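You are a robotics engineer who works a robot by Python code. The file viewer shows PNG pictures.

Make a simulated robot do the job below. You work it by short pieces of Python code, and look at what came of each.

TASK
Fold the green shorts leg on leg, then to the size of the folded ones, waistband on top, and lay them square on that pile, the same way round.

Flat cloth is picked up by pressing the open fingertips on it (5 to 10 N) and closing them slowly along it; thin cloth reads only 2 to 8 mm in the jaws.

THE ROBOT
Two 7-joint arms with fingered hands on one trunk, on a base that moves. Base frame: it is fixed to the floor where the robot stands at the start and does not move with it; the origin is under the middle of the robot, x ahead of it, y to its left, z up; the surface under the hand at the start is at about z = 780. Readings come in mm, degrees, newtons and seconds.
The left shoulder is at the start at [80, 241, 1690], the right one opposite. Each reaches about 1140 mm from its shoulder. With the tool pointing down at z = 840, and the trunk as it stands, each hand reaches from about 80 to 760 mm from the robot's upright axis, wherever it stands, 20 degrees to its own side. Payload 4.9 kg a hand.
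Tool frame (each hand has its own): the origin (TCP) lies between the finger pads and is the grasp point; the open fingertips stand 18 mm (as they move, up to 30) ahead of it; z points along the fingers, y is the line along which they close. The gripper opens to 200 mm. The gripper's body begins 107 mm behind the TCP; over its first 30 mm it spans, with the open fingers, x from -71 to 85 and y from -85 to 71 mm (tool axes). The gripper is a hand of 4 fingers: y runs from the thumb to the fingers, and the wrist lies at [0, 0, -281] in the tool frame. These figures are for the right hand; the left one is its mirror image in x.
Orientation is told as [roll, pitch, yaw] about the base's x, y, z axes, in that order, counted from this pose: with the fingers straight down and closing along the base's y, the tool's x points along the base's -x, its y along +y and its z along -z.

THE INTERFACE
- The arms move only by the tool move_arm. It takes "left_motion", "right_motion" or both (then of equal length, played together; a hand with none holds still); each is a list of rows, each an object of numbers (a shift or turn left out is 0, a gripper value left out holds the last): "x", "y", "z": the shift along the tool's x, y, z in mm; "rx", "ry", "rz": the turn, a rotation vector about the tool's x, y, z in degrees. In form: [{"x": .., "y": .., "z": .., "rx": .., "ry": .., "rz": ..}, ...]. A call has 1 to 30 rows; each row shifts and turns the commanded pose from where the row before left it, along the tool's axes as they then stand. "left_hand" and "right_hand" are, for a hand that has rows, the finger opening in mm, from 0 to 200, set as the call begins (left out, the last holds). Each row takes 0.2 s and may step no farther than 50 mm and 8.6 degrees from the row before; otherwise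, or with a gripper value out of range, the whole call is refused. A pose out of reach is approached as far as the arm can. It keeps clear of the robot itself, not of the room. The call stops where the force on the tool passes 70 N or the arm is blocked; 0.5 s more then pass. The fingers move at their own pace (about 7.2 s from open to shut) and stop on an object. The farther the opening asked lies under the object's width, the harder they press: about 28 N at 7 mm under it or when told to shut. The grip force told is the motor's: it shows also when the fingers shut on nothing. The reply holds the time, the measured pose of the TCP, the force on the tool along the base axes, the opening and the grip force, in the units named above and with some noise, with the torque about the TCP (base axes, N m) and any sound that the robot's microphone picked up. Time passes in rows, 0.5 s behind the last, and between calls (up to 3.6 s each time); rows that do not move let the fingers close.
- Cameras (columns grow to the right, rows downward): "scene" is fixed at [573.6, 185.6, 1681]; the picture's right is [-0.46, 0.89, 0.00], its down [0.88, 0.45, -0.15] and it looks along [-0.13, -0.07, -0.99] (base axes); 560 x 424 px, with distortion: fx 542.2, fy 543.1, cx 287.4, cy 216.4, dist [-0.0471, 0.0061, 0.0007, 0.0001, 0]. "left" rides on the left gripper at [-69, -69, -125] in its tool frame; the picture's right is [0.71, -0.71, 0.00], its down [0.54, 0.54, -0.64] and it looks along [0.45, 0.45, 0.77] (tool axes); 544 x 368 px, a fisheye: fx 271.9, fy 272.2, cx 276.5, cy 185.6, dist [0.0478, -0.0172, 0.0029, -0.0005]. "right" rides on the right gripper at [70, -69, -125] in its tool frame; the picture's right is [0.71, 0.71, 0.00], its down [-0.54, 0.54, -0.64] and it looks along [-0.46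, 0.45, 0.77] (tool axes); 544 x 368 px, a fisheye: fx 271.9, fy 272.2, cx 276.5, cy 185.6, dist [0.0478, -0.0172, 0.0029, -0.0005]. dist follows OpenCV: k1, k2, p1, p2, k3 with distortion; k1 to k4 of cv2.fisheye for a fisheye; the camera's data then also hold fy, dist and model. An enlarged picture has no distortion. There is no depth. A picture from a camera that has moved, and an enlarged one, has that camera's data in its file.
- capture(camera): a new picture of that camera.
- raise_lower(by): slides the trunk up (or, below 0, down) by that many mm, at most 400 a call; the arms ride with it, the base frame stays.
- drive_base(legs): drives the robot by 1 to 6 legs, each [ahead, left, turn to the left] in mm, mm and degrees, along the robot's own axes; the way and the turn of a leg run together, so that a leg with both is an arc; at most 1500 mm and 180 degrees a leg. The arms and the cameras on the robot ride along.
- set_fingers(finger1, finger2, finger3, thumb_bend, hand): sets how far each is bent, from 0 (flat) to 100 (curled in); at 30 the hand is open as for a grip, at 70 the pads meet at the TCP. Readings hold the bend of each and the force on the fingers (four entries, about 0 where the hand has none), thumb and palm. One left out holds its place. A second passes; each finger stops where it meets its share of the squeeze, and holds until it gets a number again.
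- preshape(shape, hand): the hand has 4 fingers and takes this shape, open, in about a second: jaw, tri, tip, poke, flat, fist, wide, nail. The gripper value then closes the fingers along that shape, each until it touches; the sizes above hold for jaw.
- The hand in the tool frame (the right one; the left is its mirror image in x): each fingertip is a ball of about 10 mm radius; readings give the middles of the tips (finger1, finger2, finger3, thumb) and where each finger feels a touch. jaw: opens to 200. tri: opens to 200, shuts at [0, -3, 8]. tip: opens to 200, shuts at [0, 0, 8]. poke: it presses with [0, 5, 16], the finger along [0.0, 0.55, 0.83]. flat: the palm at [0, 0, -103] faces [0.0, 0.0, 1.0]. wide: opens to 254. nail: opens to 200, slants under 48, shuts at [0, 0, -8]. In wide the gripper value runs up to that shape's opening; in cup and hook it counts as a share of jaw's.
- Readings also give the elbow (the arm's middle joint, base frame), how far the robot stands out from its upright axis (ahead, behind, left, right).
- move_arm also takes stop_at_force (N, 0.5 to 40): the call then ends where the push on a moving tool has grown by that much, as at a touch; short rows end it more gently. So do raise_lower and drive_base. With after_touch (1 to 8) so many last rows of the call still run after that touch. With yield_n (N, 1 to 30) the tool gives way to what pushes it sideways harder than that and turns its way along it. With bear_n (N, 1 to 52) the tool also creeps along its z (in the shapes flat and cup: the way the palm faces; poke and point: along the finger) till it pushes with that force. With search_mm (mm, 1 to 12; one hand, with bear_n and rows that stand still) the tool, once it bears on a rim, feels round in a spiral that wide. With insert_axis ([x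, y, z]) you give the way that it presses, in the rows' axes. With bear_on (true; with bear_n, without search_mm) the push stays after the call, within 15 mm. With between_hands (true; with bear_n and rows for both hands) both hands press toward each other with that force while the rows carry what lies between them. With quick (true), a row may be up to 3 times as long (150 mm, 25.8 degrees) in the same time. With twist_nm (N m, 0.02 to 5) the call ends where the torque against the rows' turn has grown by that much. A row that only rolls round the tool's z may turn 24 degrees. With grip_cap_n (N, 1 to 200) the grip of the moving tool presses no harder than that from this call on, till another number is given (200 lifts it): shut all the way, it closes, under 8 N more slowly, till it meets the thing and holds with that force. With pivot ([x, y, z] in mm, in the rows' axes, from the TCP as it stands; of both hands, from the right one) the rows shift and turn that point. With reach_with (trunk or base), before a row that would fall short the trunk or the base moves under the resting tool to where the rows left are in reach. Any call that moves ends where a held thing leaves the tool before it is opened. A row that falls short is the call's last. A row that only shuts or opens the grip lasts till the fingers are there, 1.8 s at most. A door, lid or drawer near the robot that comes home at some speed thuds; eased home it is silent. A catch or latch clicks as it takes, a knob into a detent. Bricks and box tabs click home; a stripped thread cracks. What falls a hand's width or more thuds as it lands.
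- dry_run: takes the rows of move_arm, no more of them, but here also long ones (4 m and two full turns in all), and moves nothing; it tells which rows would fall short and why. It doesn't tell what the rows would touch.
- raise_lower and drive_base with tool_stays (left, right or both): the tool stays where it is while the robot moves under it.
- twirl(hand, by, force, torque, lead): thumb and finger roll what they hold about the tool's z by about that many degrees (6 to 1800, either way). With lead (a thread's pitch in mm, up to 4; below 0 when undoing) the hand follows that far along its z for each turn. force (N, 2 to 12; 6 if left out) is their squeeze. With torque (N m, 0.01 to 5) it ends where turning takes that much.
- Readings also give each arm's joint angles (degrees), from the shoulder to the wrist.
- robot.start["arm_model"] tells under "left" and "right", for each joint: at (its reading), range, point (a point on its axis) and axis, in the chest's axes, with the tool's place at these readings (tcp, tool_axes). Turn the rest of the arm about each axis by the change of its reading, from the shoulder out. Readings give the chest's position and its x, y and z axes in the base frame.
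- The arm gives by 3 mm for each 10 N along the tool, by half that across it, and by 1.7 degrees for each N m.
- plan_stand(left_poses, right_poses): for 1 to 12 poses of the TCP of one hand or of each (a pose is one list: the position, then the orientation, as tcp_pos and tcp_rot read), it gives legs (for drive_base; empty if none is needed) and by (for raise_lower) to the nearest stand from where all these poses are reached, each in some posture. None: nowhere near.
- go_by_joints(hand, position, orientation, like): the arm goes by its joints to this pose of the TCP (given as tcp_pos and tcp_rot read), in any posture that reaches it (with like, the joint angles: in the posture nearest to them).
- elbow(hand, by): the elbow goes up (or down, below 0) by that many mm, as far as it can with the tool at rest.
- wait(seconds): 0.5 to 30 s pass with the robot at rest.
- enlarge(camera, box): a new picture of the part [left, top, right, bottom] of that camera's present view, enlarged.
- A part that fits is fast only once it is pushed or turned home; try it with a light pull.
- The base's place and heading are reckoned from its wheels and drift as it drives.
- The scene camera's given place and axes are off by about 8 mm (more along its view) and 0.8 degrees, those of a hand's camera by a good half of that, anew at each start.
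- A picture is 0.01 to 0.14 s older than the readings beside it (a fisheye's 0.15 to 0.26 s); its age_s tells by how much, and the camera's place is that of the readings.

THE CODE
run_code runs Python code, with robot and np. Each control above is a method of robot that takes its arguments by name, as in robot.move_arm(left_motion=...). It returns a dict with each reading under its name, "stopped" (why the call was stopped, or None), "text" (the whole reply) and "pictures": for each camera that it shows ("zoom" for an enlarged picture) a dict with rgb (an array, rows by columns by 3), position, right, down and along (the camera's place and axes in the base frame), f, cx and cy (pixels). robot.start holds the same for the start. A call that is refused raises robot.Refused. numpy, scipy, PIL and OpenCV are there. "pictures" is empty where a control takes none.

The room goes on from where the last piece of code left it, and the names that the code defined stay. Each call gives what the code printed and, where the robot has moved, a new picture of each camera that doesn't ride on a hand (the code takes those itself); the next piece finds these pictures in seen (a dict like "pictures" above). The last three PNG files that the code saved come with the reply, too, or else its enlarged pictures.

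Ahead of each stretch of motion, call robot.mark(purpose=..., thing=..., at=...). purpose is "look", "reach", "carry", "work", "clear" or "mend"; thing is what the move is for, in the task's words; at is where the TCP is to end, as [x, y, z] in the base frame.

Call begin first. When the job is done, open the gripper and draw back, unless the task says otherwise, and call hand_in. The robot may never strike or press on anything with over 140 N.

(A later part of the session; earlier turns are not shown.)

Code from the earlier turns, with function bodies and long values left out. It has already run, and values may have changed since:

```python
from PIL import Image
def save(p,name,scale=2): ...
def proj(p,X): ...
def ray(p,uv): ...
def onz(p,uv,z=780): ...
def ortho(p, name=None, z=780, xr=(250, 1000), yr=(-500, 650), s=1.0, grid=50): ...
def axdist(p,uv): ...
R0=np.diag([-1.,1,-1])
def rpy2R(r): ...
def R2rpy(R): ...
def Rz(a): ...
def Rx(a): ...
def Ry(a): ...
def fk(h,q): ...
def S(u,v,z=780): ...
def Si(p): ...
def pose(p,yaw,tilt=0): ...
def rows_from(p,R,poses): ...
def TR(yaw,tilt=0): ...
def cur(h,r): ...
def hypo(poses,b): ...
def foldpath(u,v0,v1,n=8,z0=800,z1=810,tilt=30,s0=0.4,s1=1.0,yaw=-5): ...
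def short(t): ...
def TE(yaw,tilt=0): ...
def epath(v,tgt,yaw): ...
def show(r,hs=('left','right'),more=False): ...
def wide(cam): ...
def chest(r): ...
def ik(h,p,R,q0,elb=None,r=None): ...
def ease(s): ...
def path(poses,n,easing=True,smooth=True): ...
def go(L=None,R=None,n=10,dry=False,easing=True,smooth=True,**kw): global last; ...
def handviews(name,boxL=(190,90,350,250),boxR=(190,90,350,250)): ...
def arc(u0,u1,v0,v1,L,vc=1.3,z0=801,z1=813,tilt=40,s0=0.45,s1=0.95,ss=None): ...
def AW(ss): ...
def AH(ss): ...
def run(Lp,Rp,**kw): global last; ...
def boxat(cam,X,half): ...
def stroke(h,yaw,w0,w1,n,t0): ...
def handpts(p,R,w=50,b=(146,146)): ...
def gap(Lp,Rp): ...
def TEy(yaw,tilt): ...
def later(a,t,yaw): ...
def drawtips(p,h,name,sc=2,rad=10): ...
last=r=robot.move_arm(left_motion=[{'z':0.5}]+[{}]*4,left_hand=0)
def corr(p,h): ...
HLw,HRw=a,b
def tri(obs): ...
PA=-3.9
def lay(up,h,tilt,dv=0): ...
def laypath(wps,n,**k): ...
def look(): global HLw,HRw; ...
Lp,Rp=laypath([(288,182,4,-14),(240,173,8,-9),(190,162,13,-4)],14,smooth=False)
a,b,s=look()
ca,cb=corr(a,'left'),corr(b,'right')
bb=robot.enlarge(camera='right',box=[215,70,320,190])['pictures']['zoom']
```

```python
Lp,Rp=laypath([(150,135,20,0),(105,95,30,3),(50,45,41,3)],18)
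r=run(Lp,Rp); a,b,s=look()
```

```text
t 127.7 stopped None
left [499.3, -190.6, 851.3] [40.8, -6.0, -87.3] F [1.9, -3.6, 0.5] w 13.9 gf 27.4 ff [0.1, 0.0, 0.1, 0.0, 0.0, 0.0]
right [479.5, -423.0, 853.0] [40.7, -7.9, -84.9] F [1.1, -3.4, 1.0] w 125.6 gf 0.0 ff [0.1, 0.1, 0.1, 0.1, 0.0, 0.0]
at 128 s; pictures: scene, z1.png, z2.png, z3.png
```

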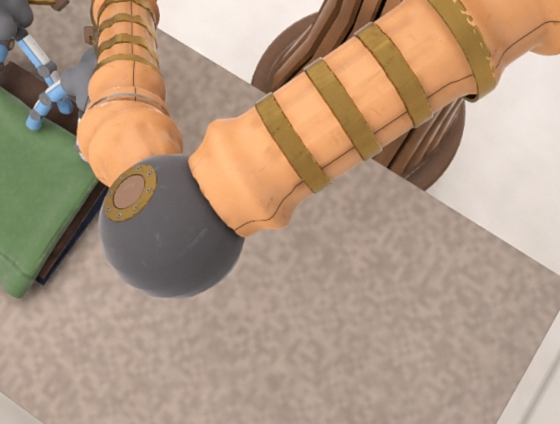

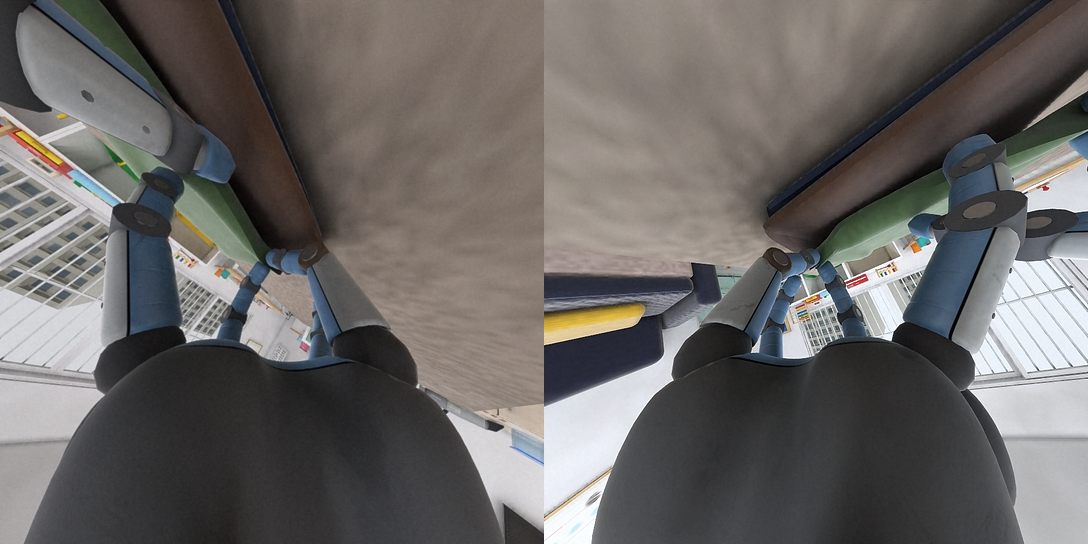

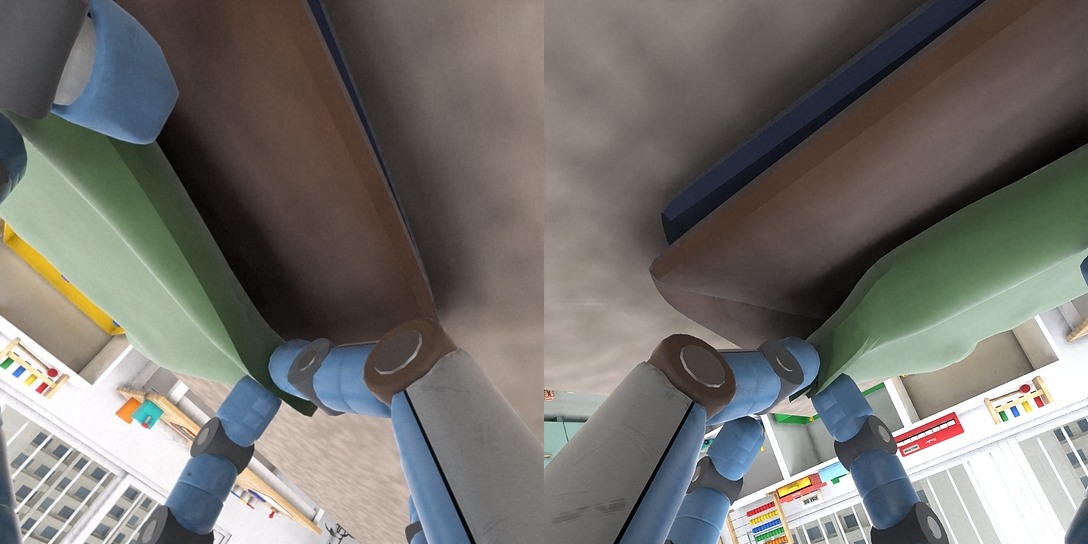

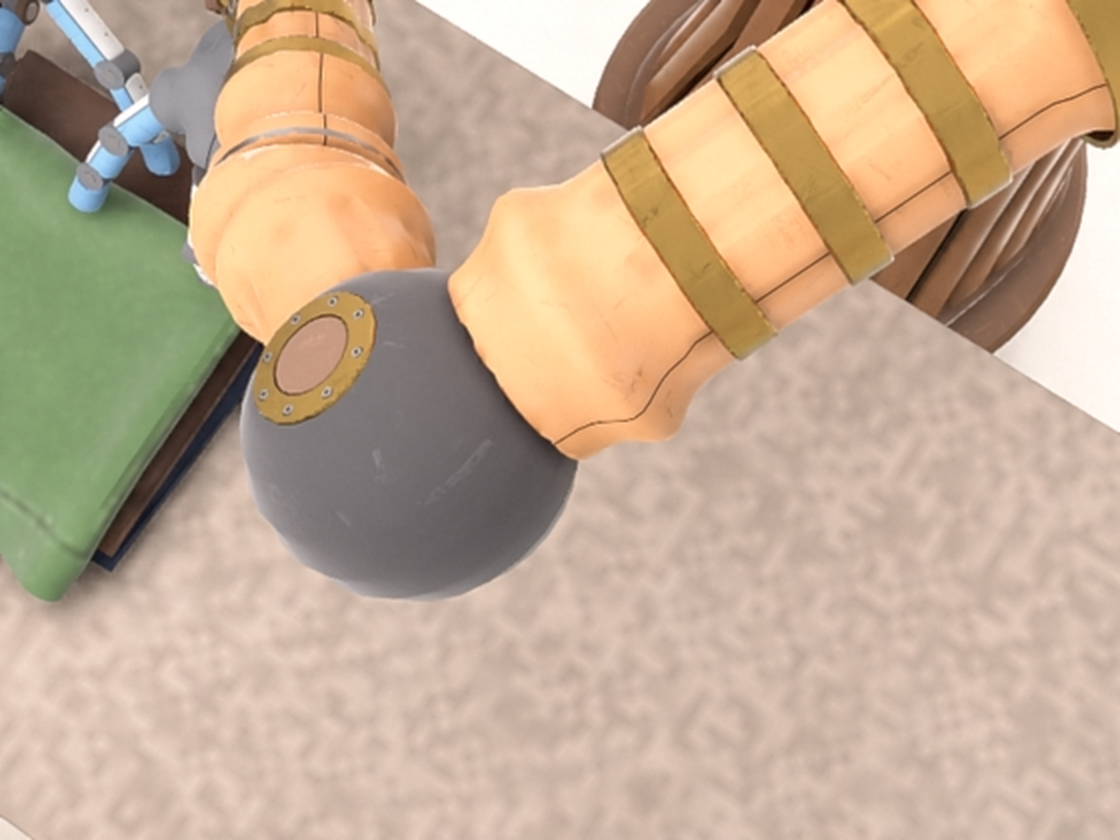

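```python
s2=robot.enlarge(camera='scene',box=[0,50,140,320])['pictures']['zoom']
s3=robot.enlarge(camera='scene',box=[0,190,130,320])['pictures']['zoom']; save(s3,'z3.png')
_=ortho(s2,'z1.png',z=806,xr=(400,820),yr=(-480,-100),s=2.4,grid=20)
print(s2['position'],s2['f'],s2['cx'],s2['cy'])
```

```text
[ 573.6  185.6 1681. ] 830.8 451.5 259.3
at 128 s; pictures: z3.png, z1.png
```

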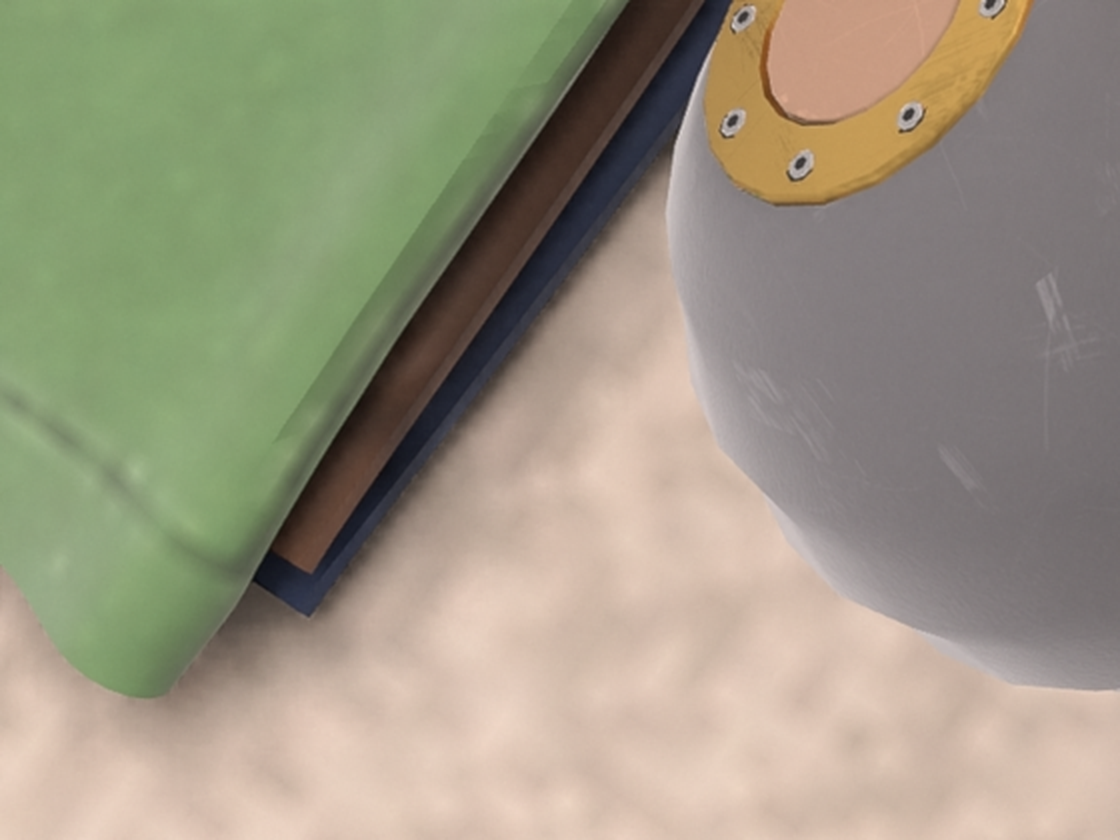

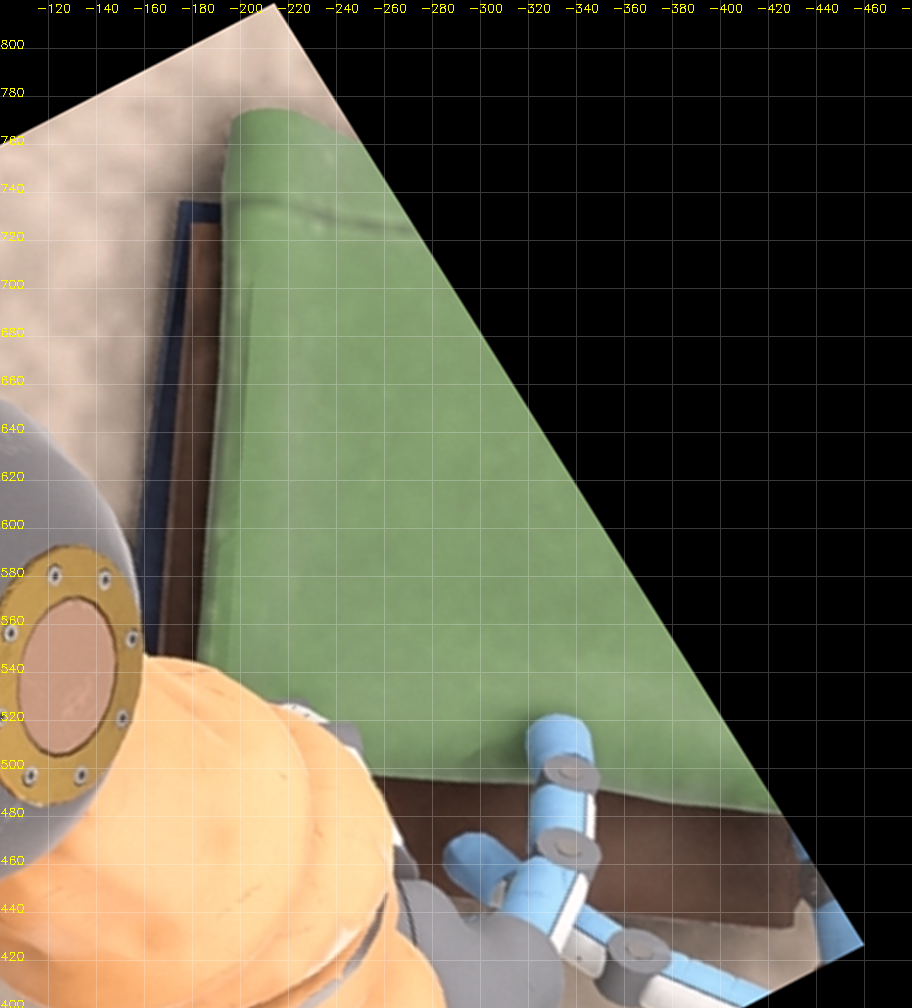

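```python
Lp,Rp=laypath([(25,28,44,9),(6,20,45,11)],9)
r=run(Lp,Rp); a,b,s=look()
s2=robot.enlarge(camera='scene',box=[0,50,140,320])['pictures']['zoom']
_=ortho(s2,'z3.png',z=806,xr=(400,820),yr=(-480,-100),s=2.4,grid=20)
```

```text
t 130.0 stopped None
left [456.1, -180.4, 829.8] [45.1, -6.8, -87.7] F [5.7, -1.4, 7.6] w 13.6 gf 28.2 ff [0.0, 0.1, 0.1, 0.0, 3.9, 0.1]
right [434.9, -411.9, 828.3] [44.3, -8.6, -85.1] F [0.4, -4.4, 4.0] w 125.3 gf 0.1 ff [0.0, 0.1, 0.0, 0.0, 0.1, 0.0]
at 130 s; pictures: scene, z1.png, z2.png, z3.png
```

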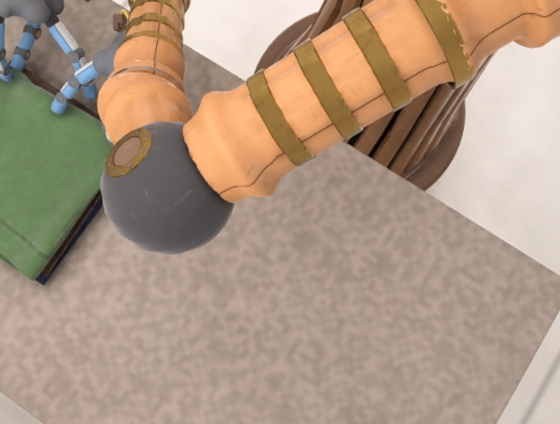

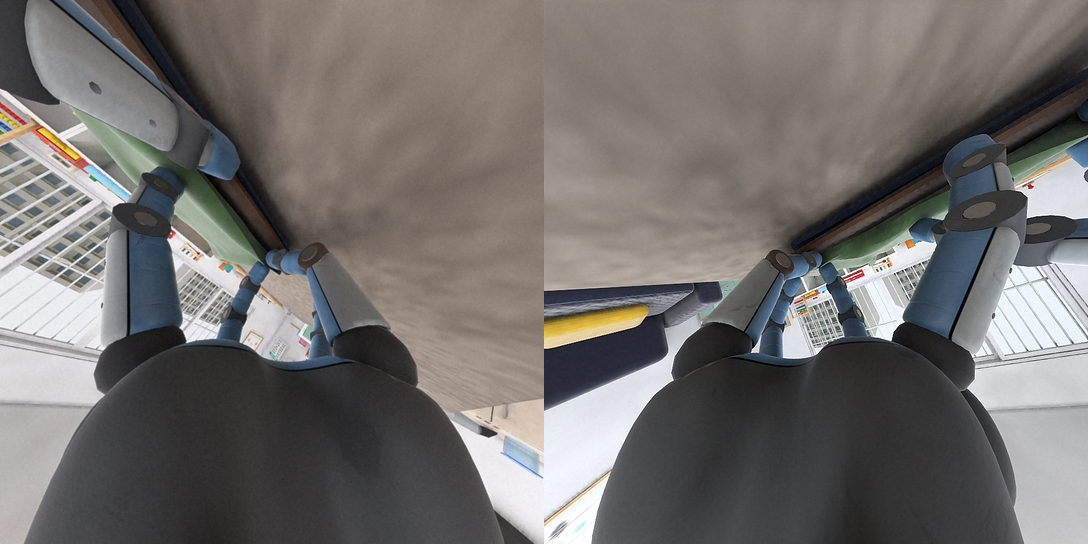

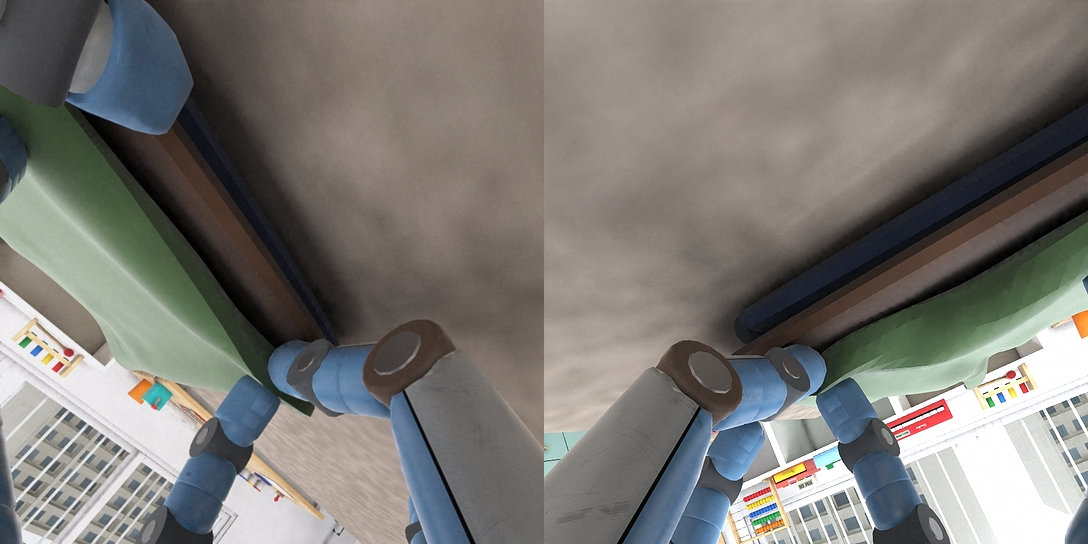

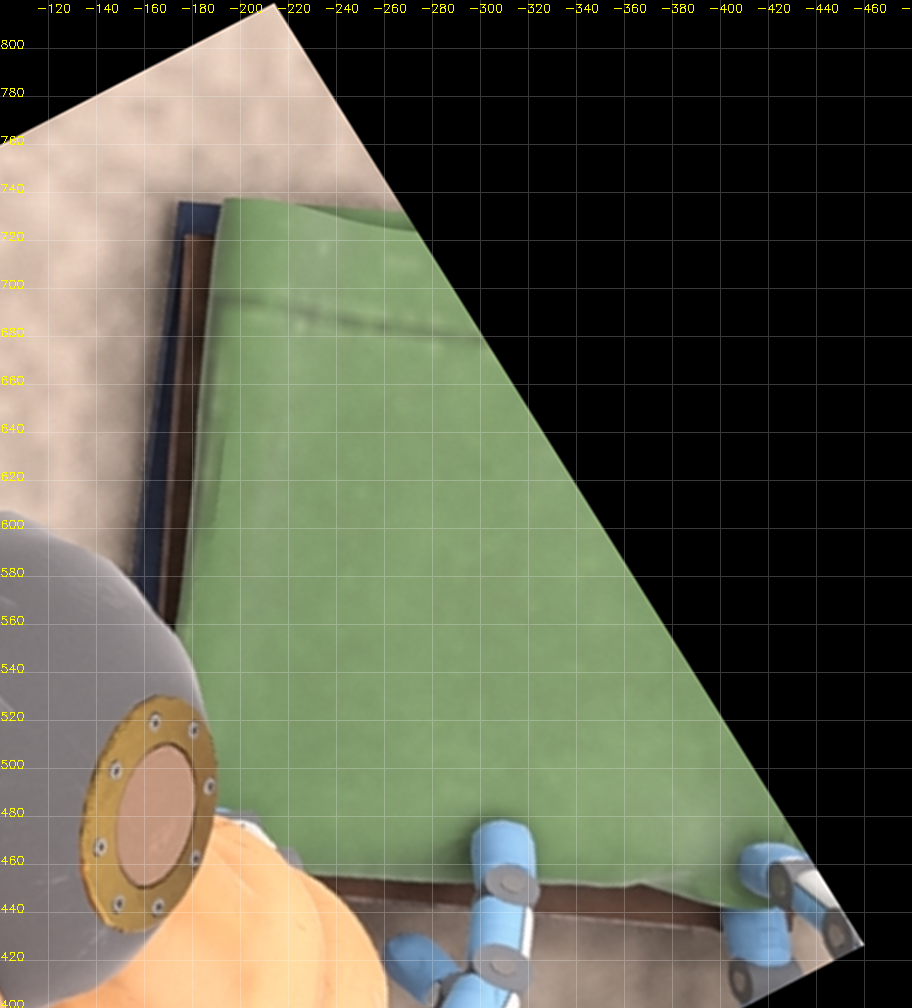

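```python
W=[lay(5,26,45,11),lay(1,26,45,12),lay(-3,24,45,13)]
r=run([w[0] for w in W],[w[1] for w in W])
robot.mark(purpose='clear',thing='green shorts on the pile',at=[380,-405,845])
cl_,cr_=cur('left',last),cur('right',last)
Lp,Rp=laypath([(-30,26,45,13),(-58,36,43,13)],7)
r=run([cl_]*4+Lp,[cr_]*4+Rp,left_hand=28,right_hand=28); a,b,s=look()
s2=robot.enlarge(camera='scene',box=[0,50,140,320])['pictures']['zoom']
_=ortho(s2,'z3.png',z=806,xr=(400,820),yr=(-480,-100),s=2.4,grid=20)
```

```text
t 131.8 stopped None
left [445.9, -176.8, 829.5] [44.5, -5.9, -87.7] F [3.2, -4.2, 6.4] w 13.6 gf 28.2 ff [0.0, 0.0, 0.0, 0.0, 1.1, 0.0]
right [427.1, -409.3, 830.4] [44.1, -8.6, -85.0] F [0.9, -4.0, 3.6] w 125.3 gf 0.0 ff [0.1, 0.0, 0.0, 0.0, 0.1, 0.0]
t 136.7 stopped None
left [392.5, -172.9, 839.8] [42.7, -6.0, -87.1] F [2.1, -3.9, 0.1] w 27.3 gf 0.1 ff [0.0, 0.0, 0.1, 0.1, 0.1, 0.1]
right [372.5, -405.4, 843.7] [42.5, -8.3, -85.0] F [1.1, -3.3, 1.6] w 27.5 gf 0.1 ff [0.0, 0.1, 0.0, 0.0, 0.0, 0.0]
at 137 s; pictures: scene, z1.png, z2.png, z3.png
```

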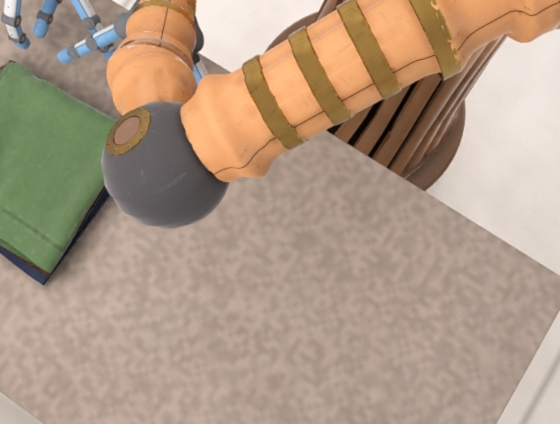

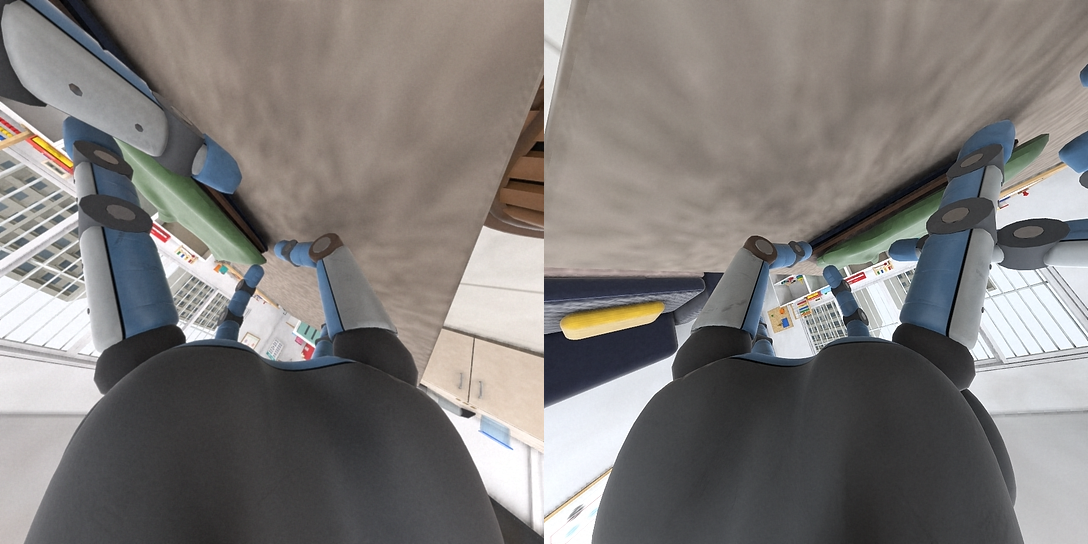

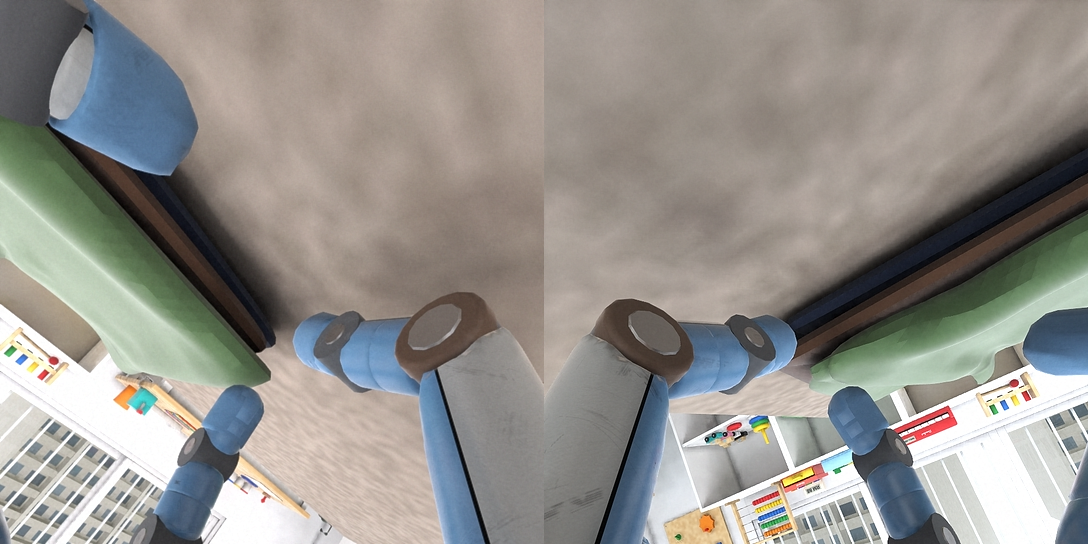

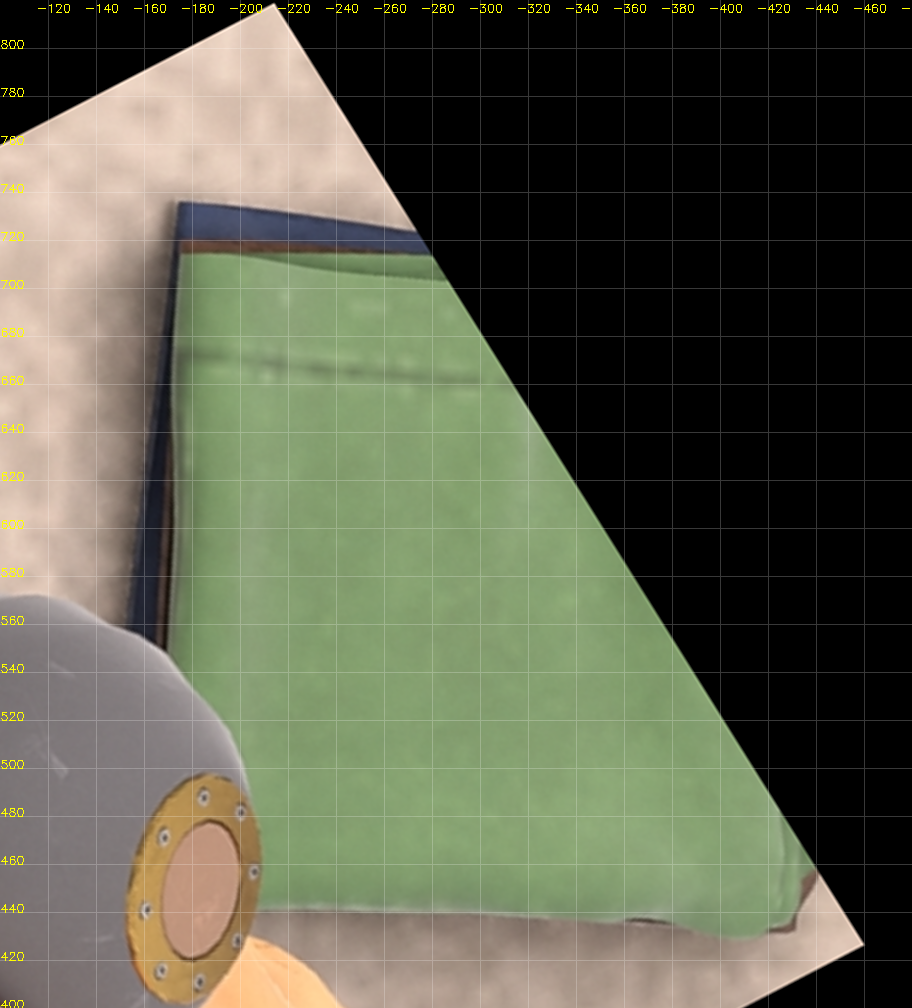

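```python
robot.mark(purpose='clear',thing='green shorts on the pile',at=[400,-340,1000])
pl,Rl=cur('left',last); pr,Rr=cur('right',last)
Lp=path([(pl,Rl),(pl+[-8,10,55],Rz(PA)@Ry(-35)@Rz(-85-PA)@R0),([430,30,980],Rz(PA)@Ry(-10)@Rz(-80-PA)@R0),([480,230,1020],TR(-60))],20)
Rp=path([(pr,Rr),(pr+[-8,0,55],Rz(PA)@Ry(-35)@Rz(-81.7-PA)@R0),([385,-400,970],Rz(PA)@Ry(-15)@Rz(-70-PA)@R0),([400,-400,1010],TR(-55))],20)
print(gap(Lp,Rp))
r=run(Lp,Rp,left_hand=120,right_hand=120)
if r:
    HRw=wide('right'); save(HRw,'z1.png')
    b=boxat('right',[580,-330,810],125)
    Image.fromarray(np.hstack([ortho(corr(HRw,'right'),z=808,xr=(380,780),yr=(-540,-120),s=1.6),ortho(corr(b,'right'),z=808,xr=(380,780),yr=(-540,-120),s=1.6)])).save('z2.png')
    s2=robot.enlarge(camera='scene',box=[0,50,140,320])['pictures']['zoom']
    _=ortho(s2,'z3.png',z=806,xr=(400,820),yr=(-480,-100),s=2.4,grid=20)
```

```text
[46, 51, 56, 62, 68, 76, 89, 106, 130, 159, 191, 227, 263, 300, 334, 366, 394, 418, 437, 451]
NOT RUN: left hand would fall short: row 14, 15 (row 14: joint 4 at its end (1 is at the shoulder); short by 11.0 mm and 1.0 degrees; the last pose is in reach
at 137 s; pictures: scene
```

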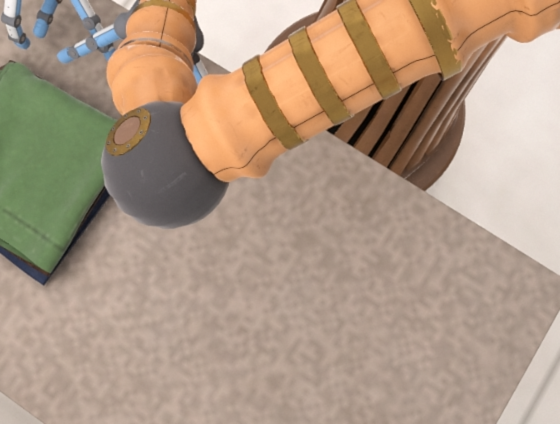

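```python
Lp=path([(pl,Rl),(pl+[-6,10,55],Rz(PA)@Ry(-35)@Rz(-85-PA)@R0),([470,0,965],Rz(PA)@Ry(-8)@Rz(-80-PA)@R0),([580,230,1000],TR(-60))],20)
r=run(Lp,Rp,left_hand=120,right_hand=120)
if r:
    HRw=wide('right'); save(HRw,'z1.png')
    b=boxat('right',[580,-330,810],125)
    Image.fromarray(np.hstack([ortho(corr(HRw,'right'),z=808,xr=(380,780),yr=(-540,-120),s=1.6),ortho(corr(b,'right'),z=808,xr=(380,780),yr=(-540,-120),s=1.6)])).save('z2.png')
    s2=robot.enlarge(camera='scene',box=[0,50,140,320])['pictures']['zoom']
    _=ortho(s2,'z3.png',z=806,xr=(400,820),yr=(-480,-100),s=2.4,grid=20)
```

```text
t 141.8 stopped None
left [580.9, 230.7, 998.8] [-0.2, 0.0, -60.0] F [-0.5, -1.4, -0.2] w 119.5 gf 0.2 ff [0.1, 0.1, 0.0, 0.1, 0.0, 0.0]
right [399.4, -398.9, 1010.1] [-0.2, 0.1, -55.1] F [1.1, -3.2, 2.3] w 119.5 gf 0.0 ff [0.0, 0.0, 0.0, 0.0, 0.0, 0.1]
at 142 s; pictures: scene, z1.png, z2.png, z3.png
```

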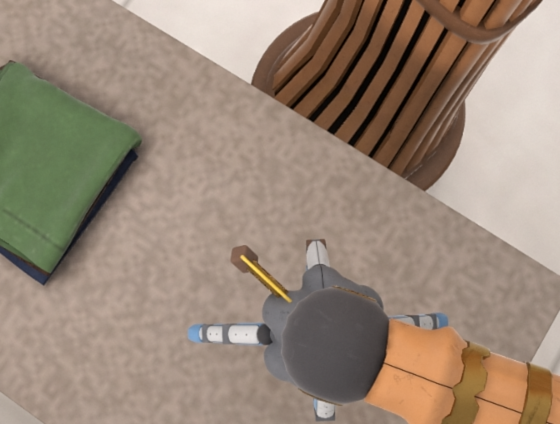

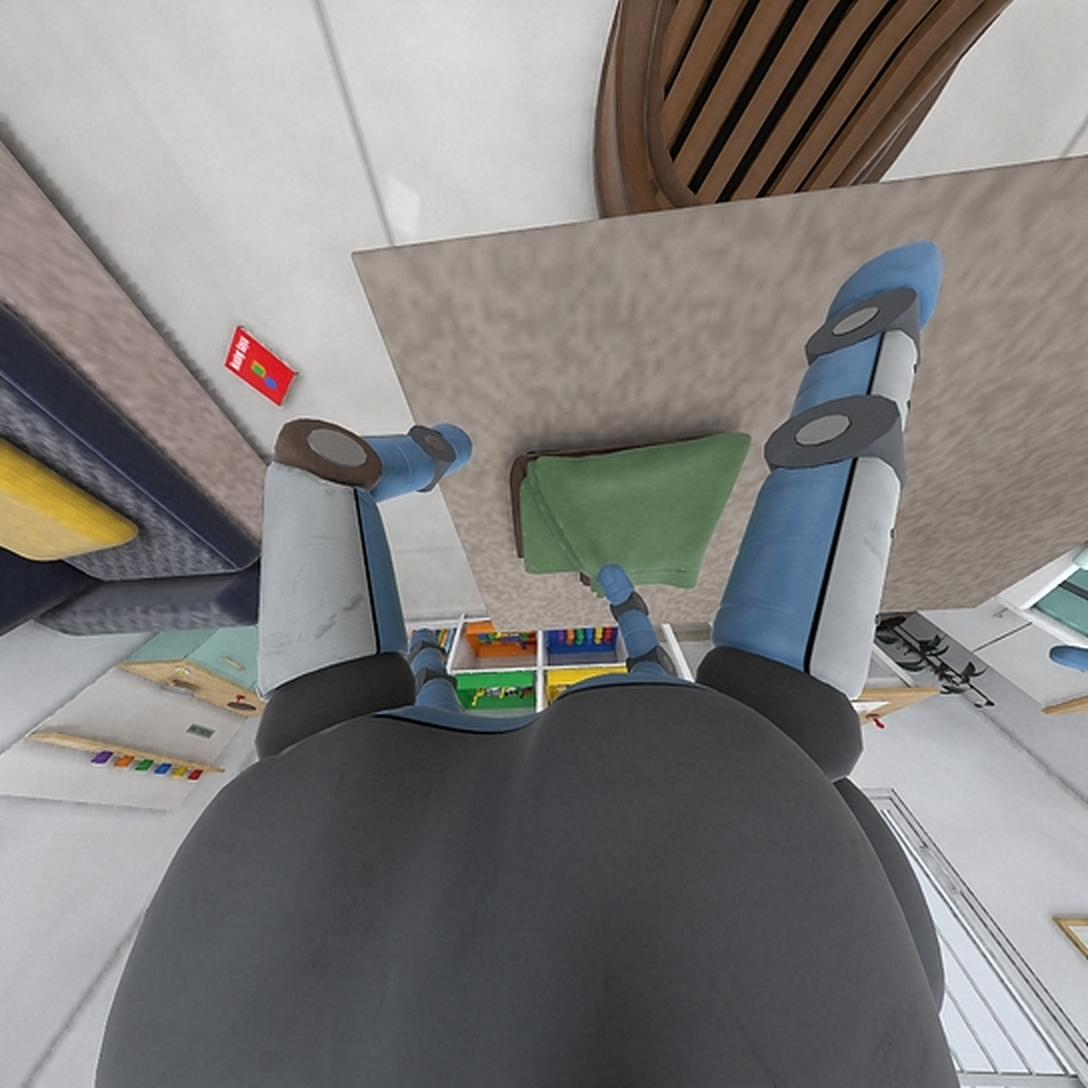

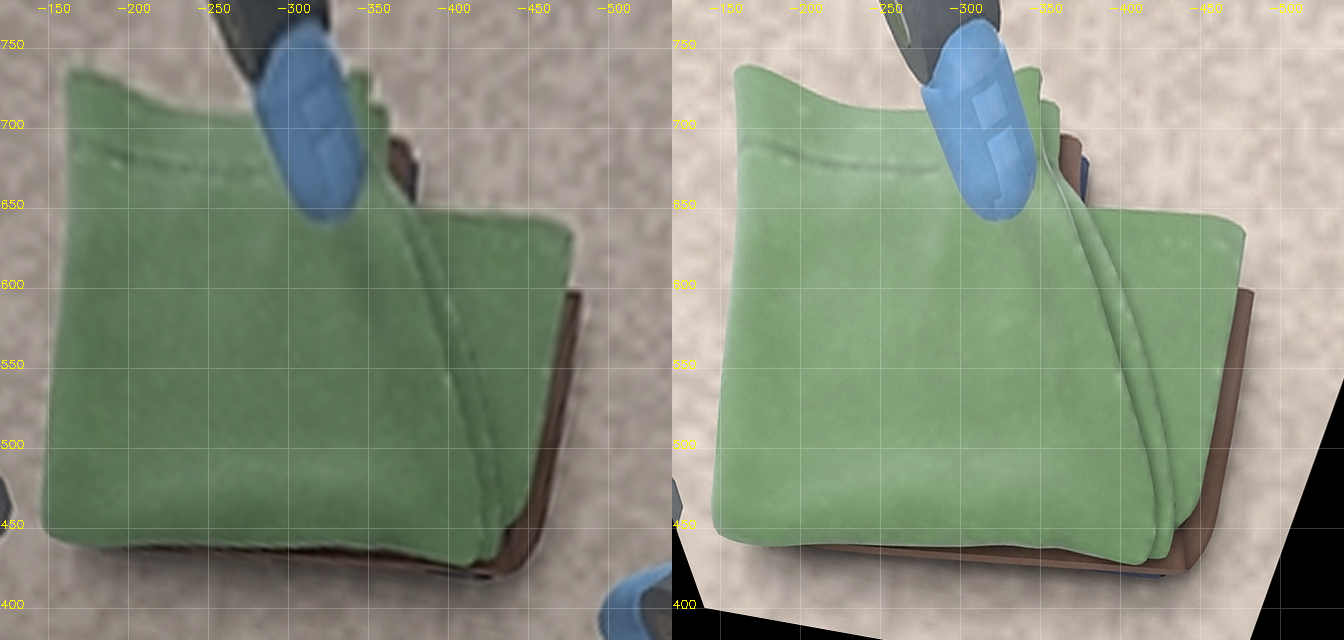

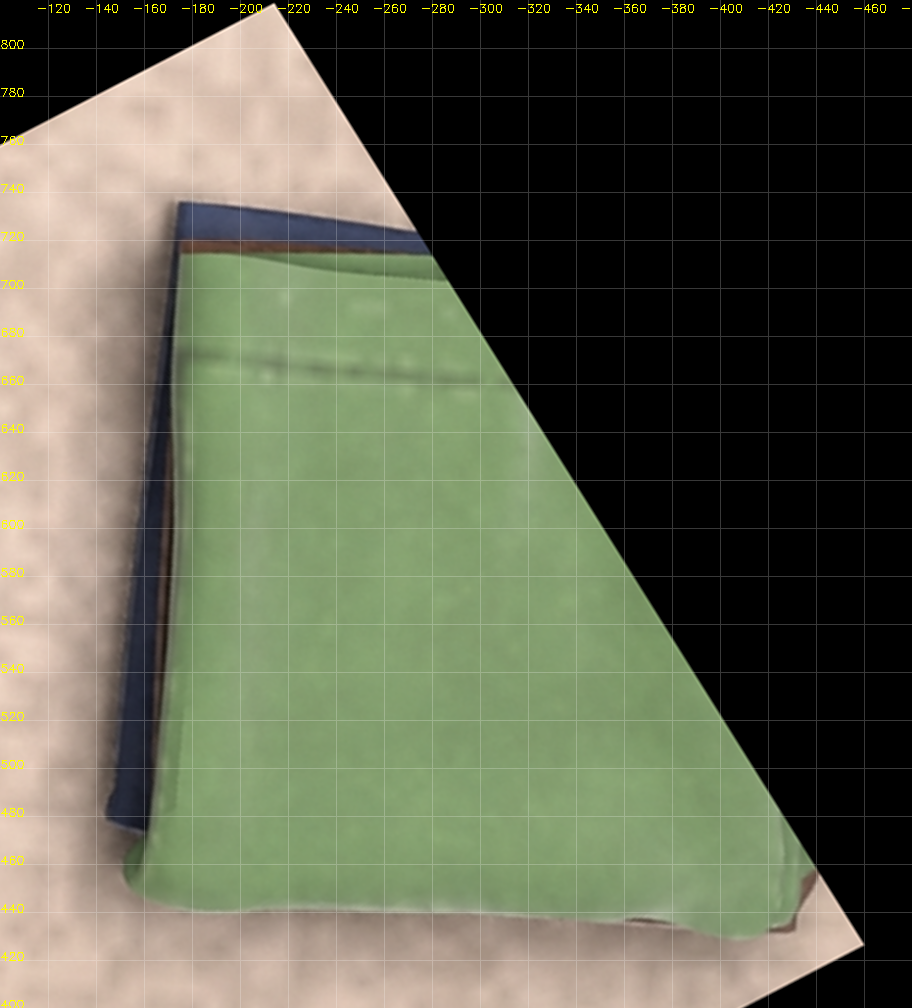

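```python
b=boxat('right',[570,-320,810],105); save(b,'z1.png')
s3=robot.enlarge(camera='scene',box=[0,50,160,300])['pictures']['zoom']; save(s3,'z2.png')
a=wide('left'); print(proj(a,[570,-200,810])); save(a,'z3.png')
```

```text
[  -86.80833428 -1320.64787214]
at 142 s; pictures: z1.png, z2.png, z3.png
```

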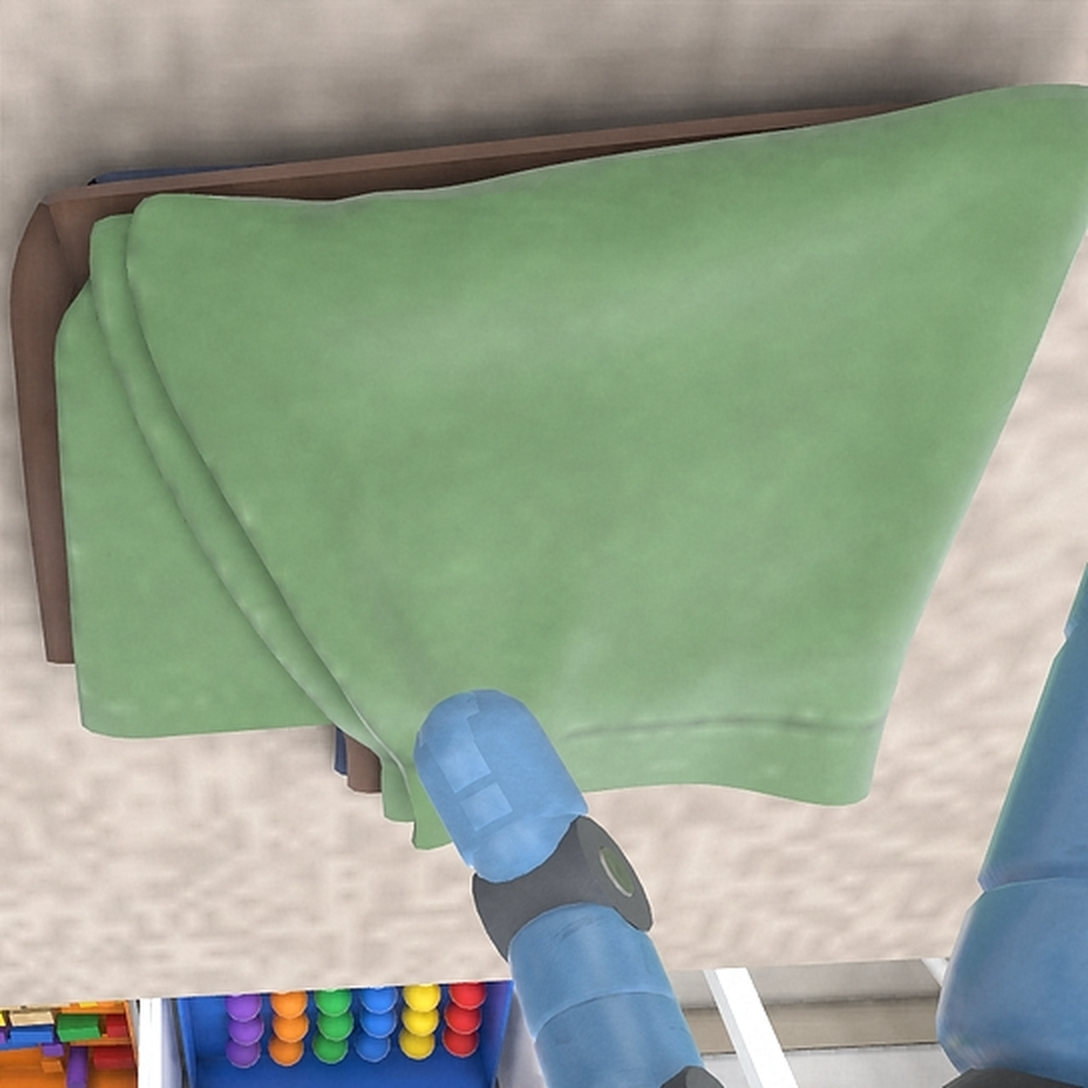

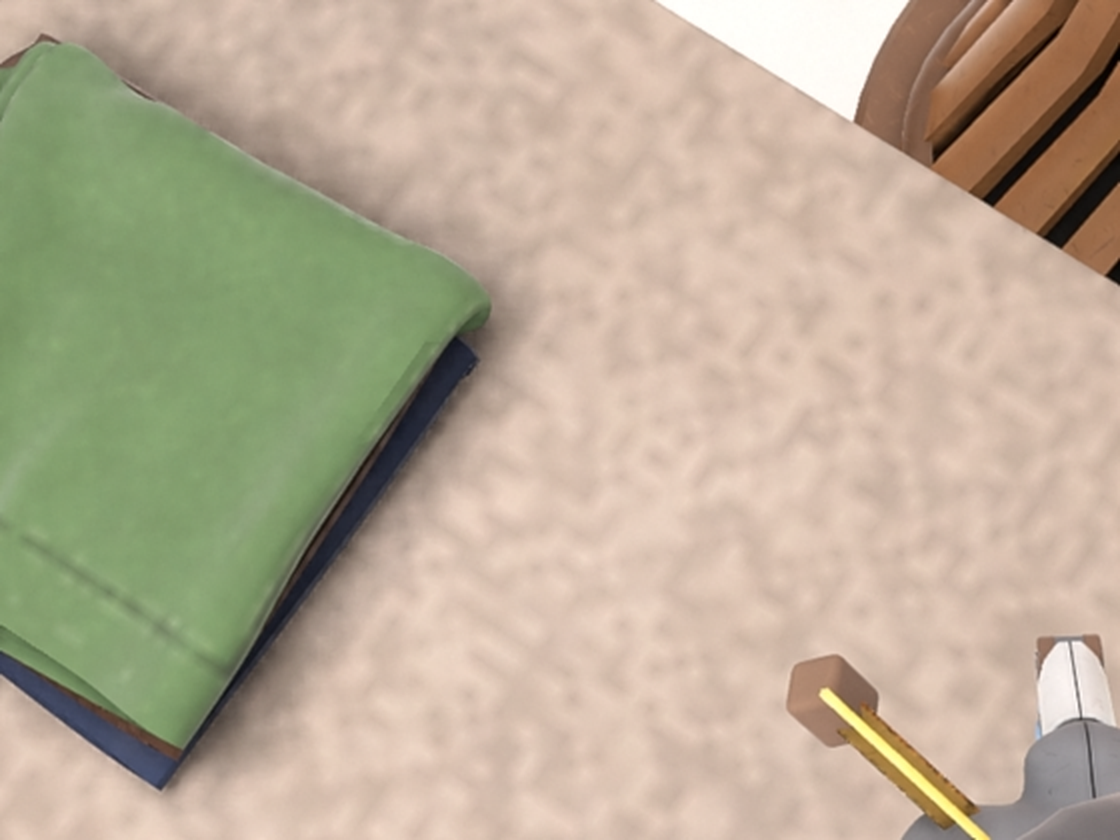

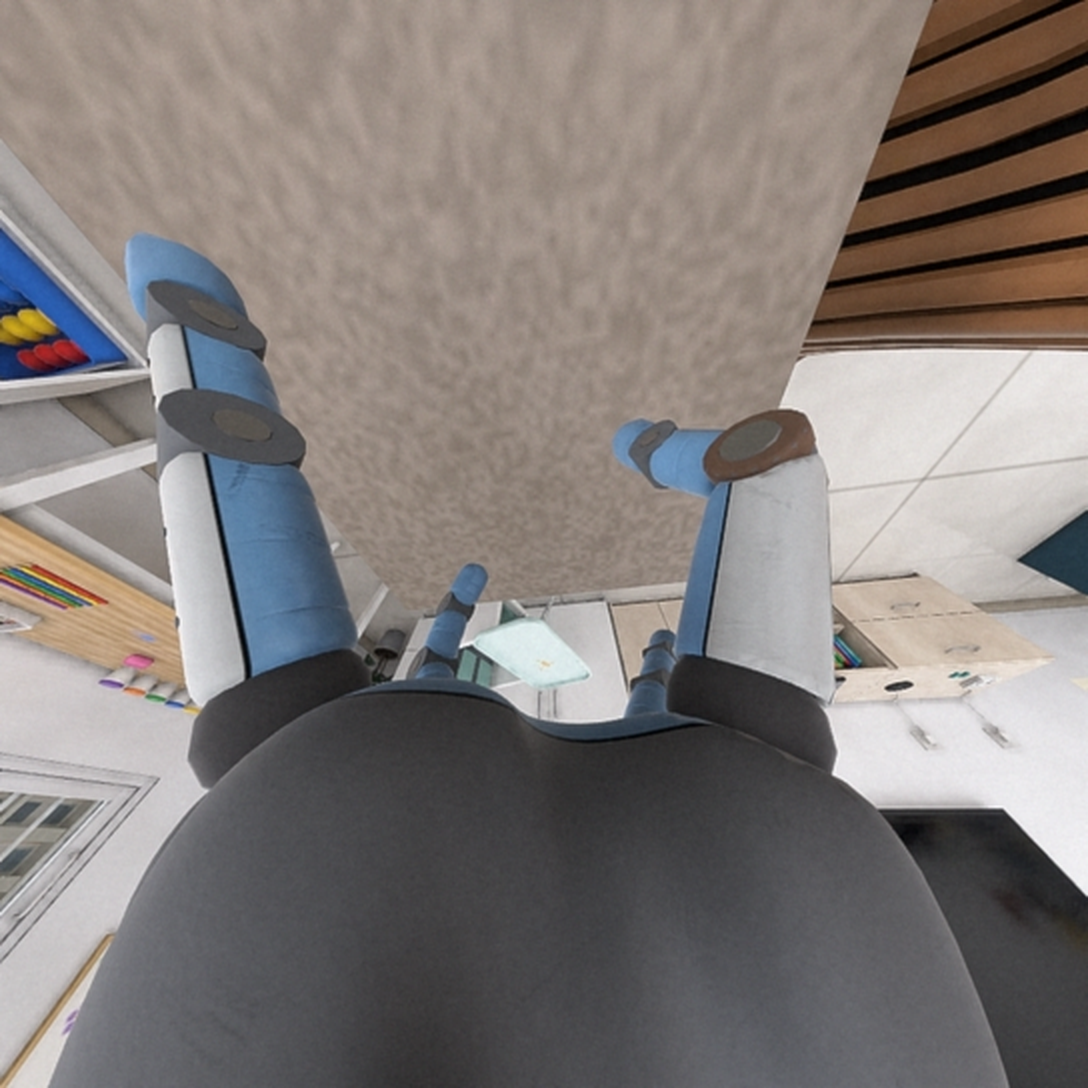

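Request:
hand_in()

```text
Handed in.
```

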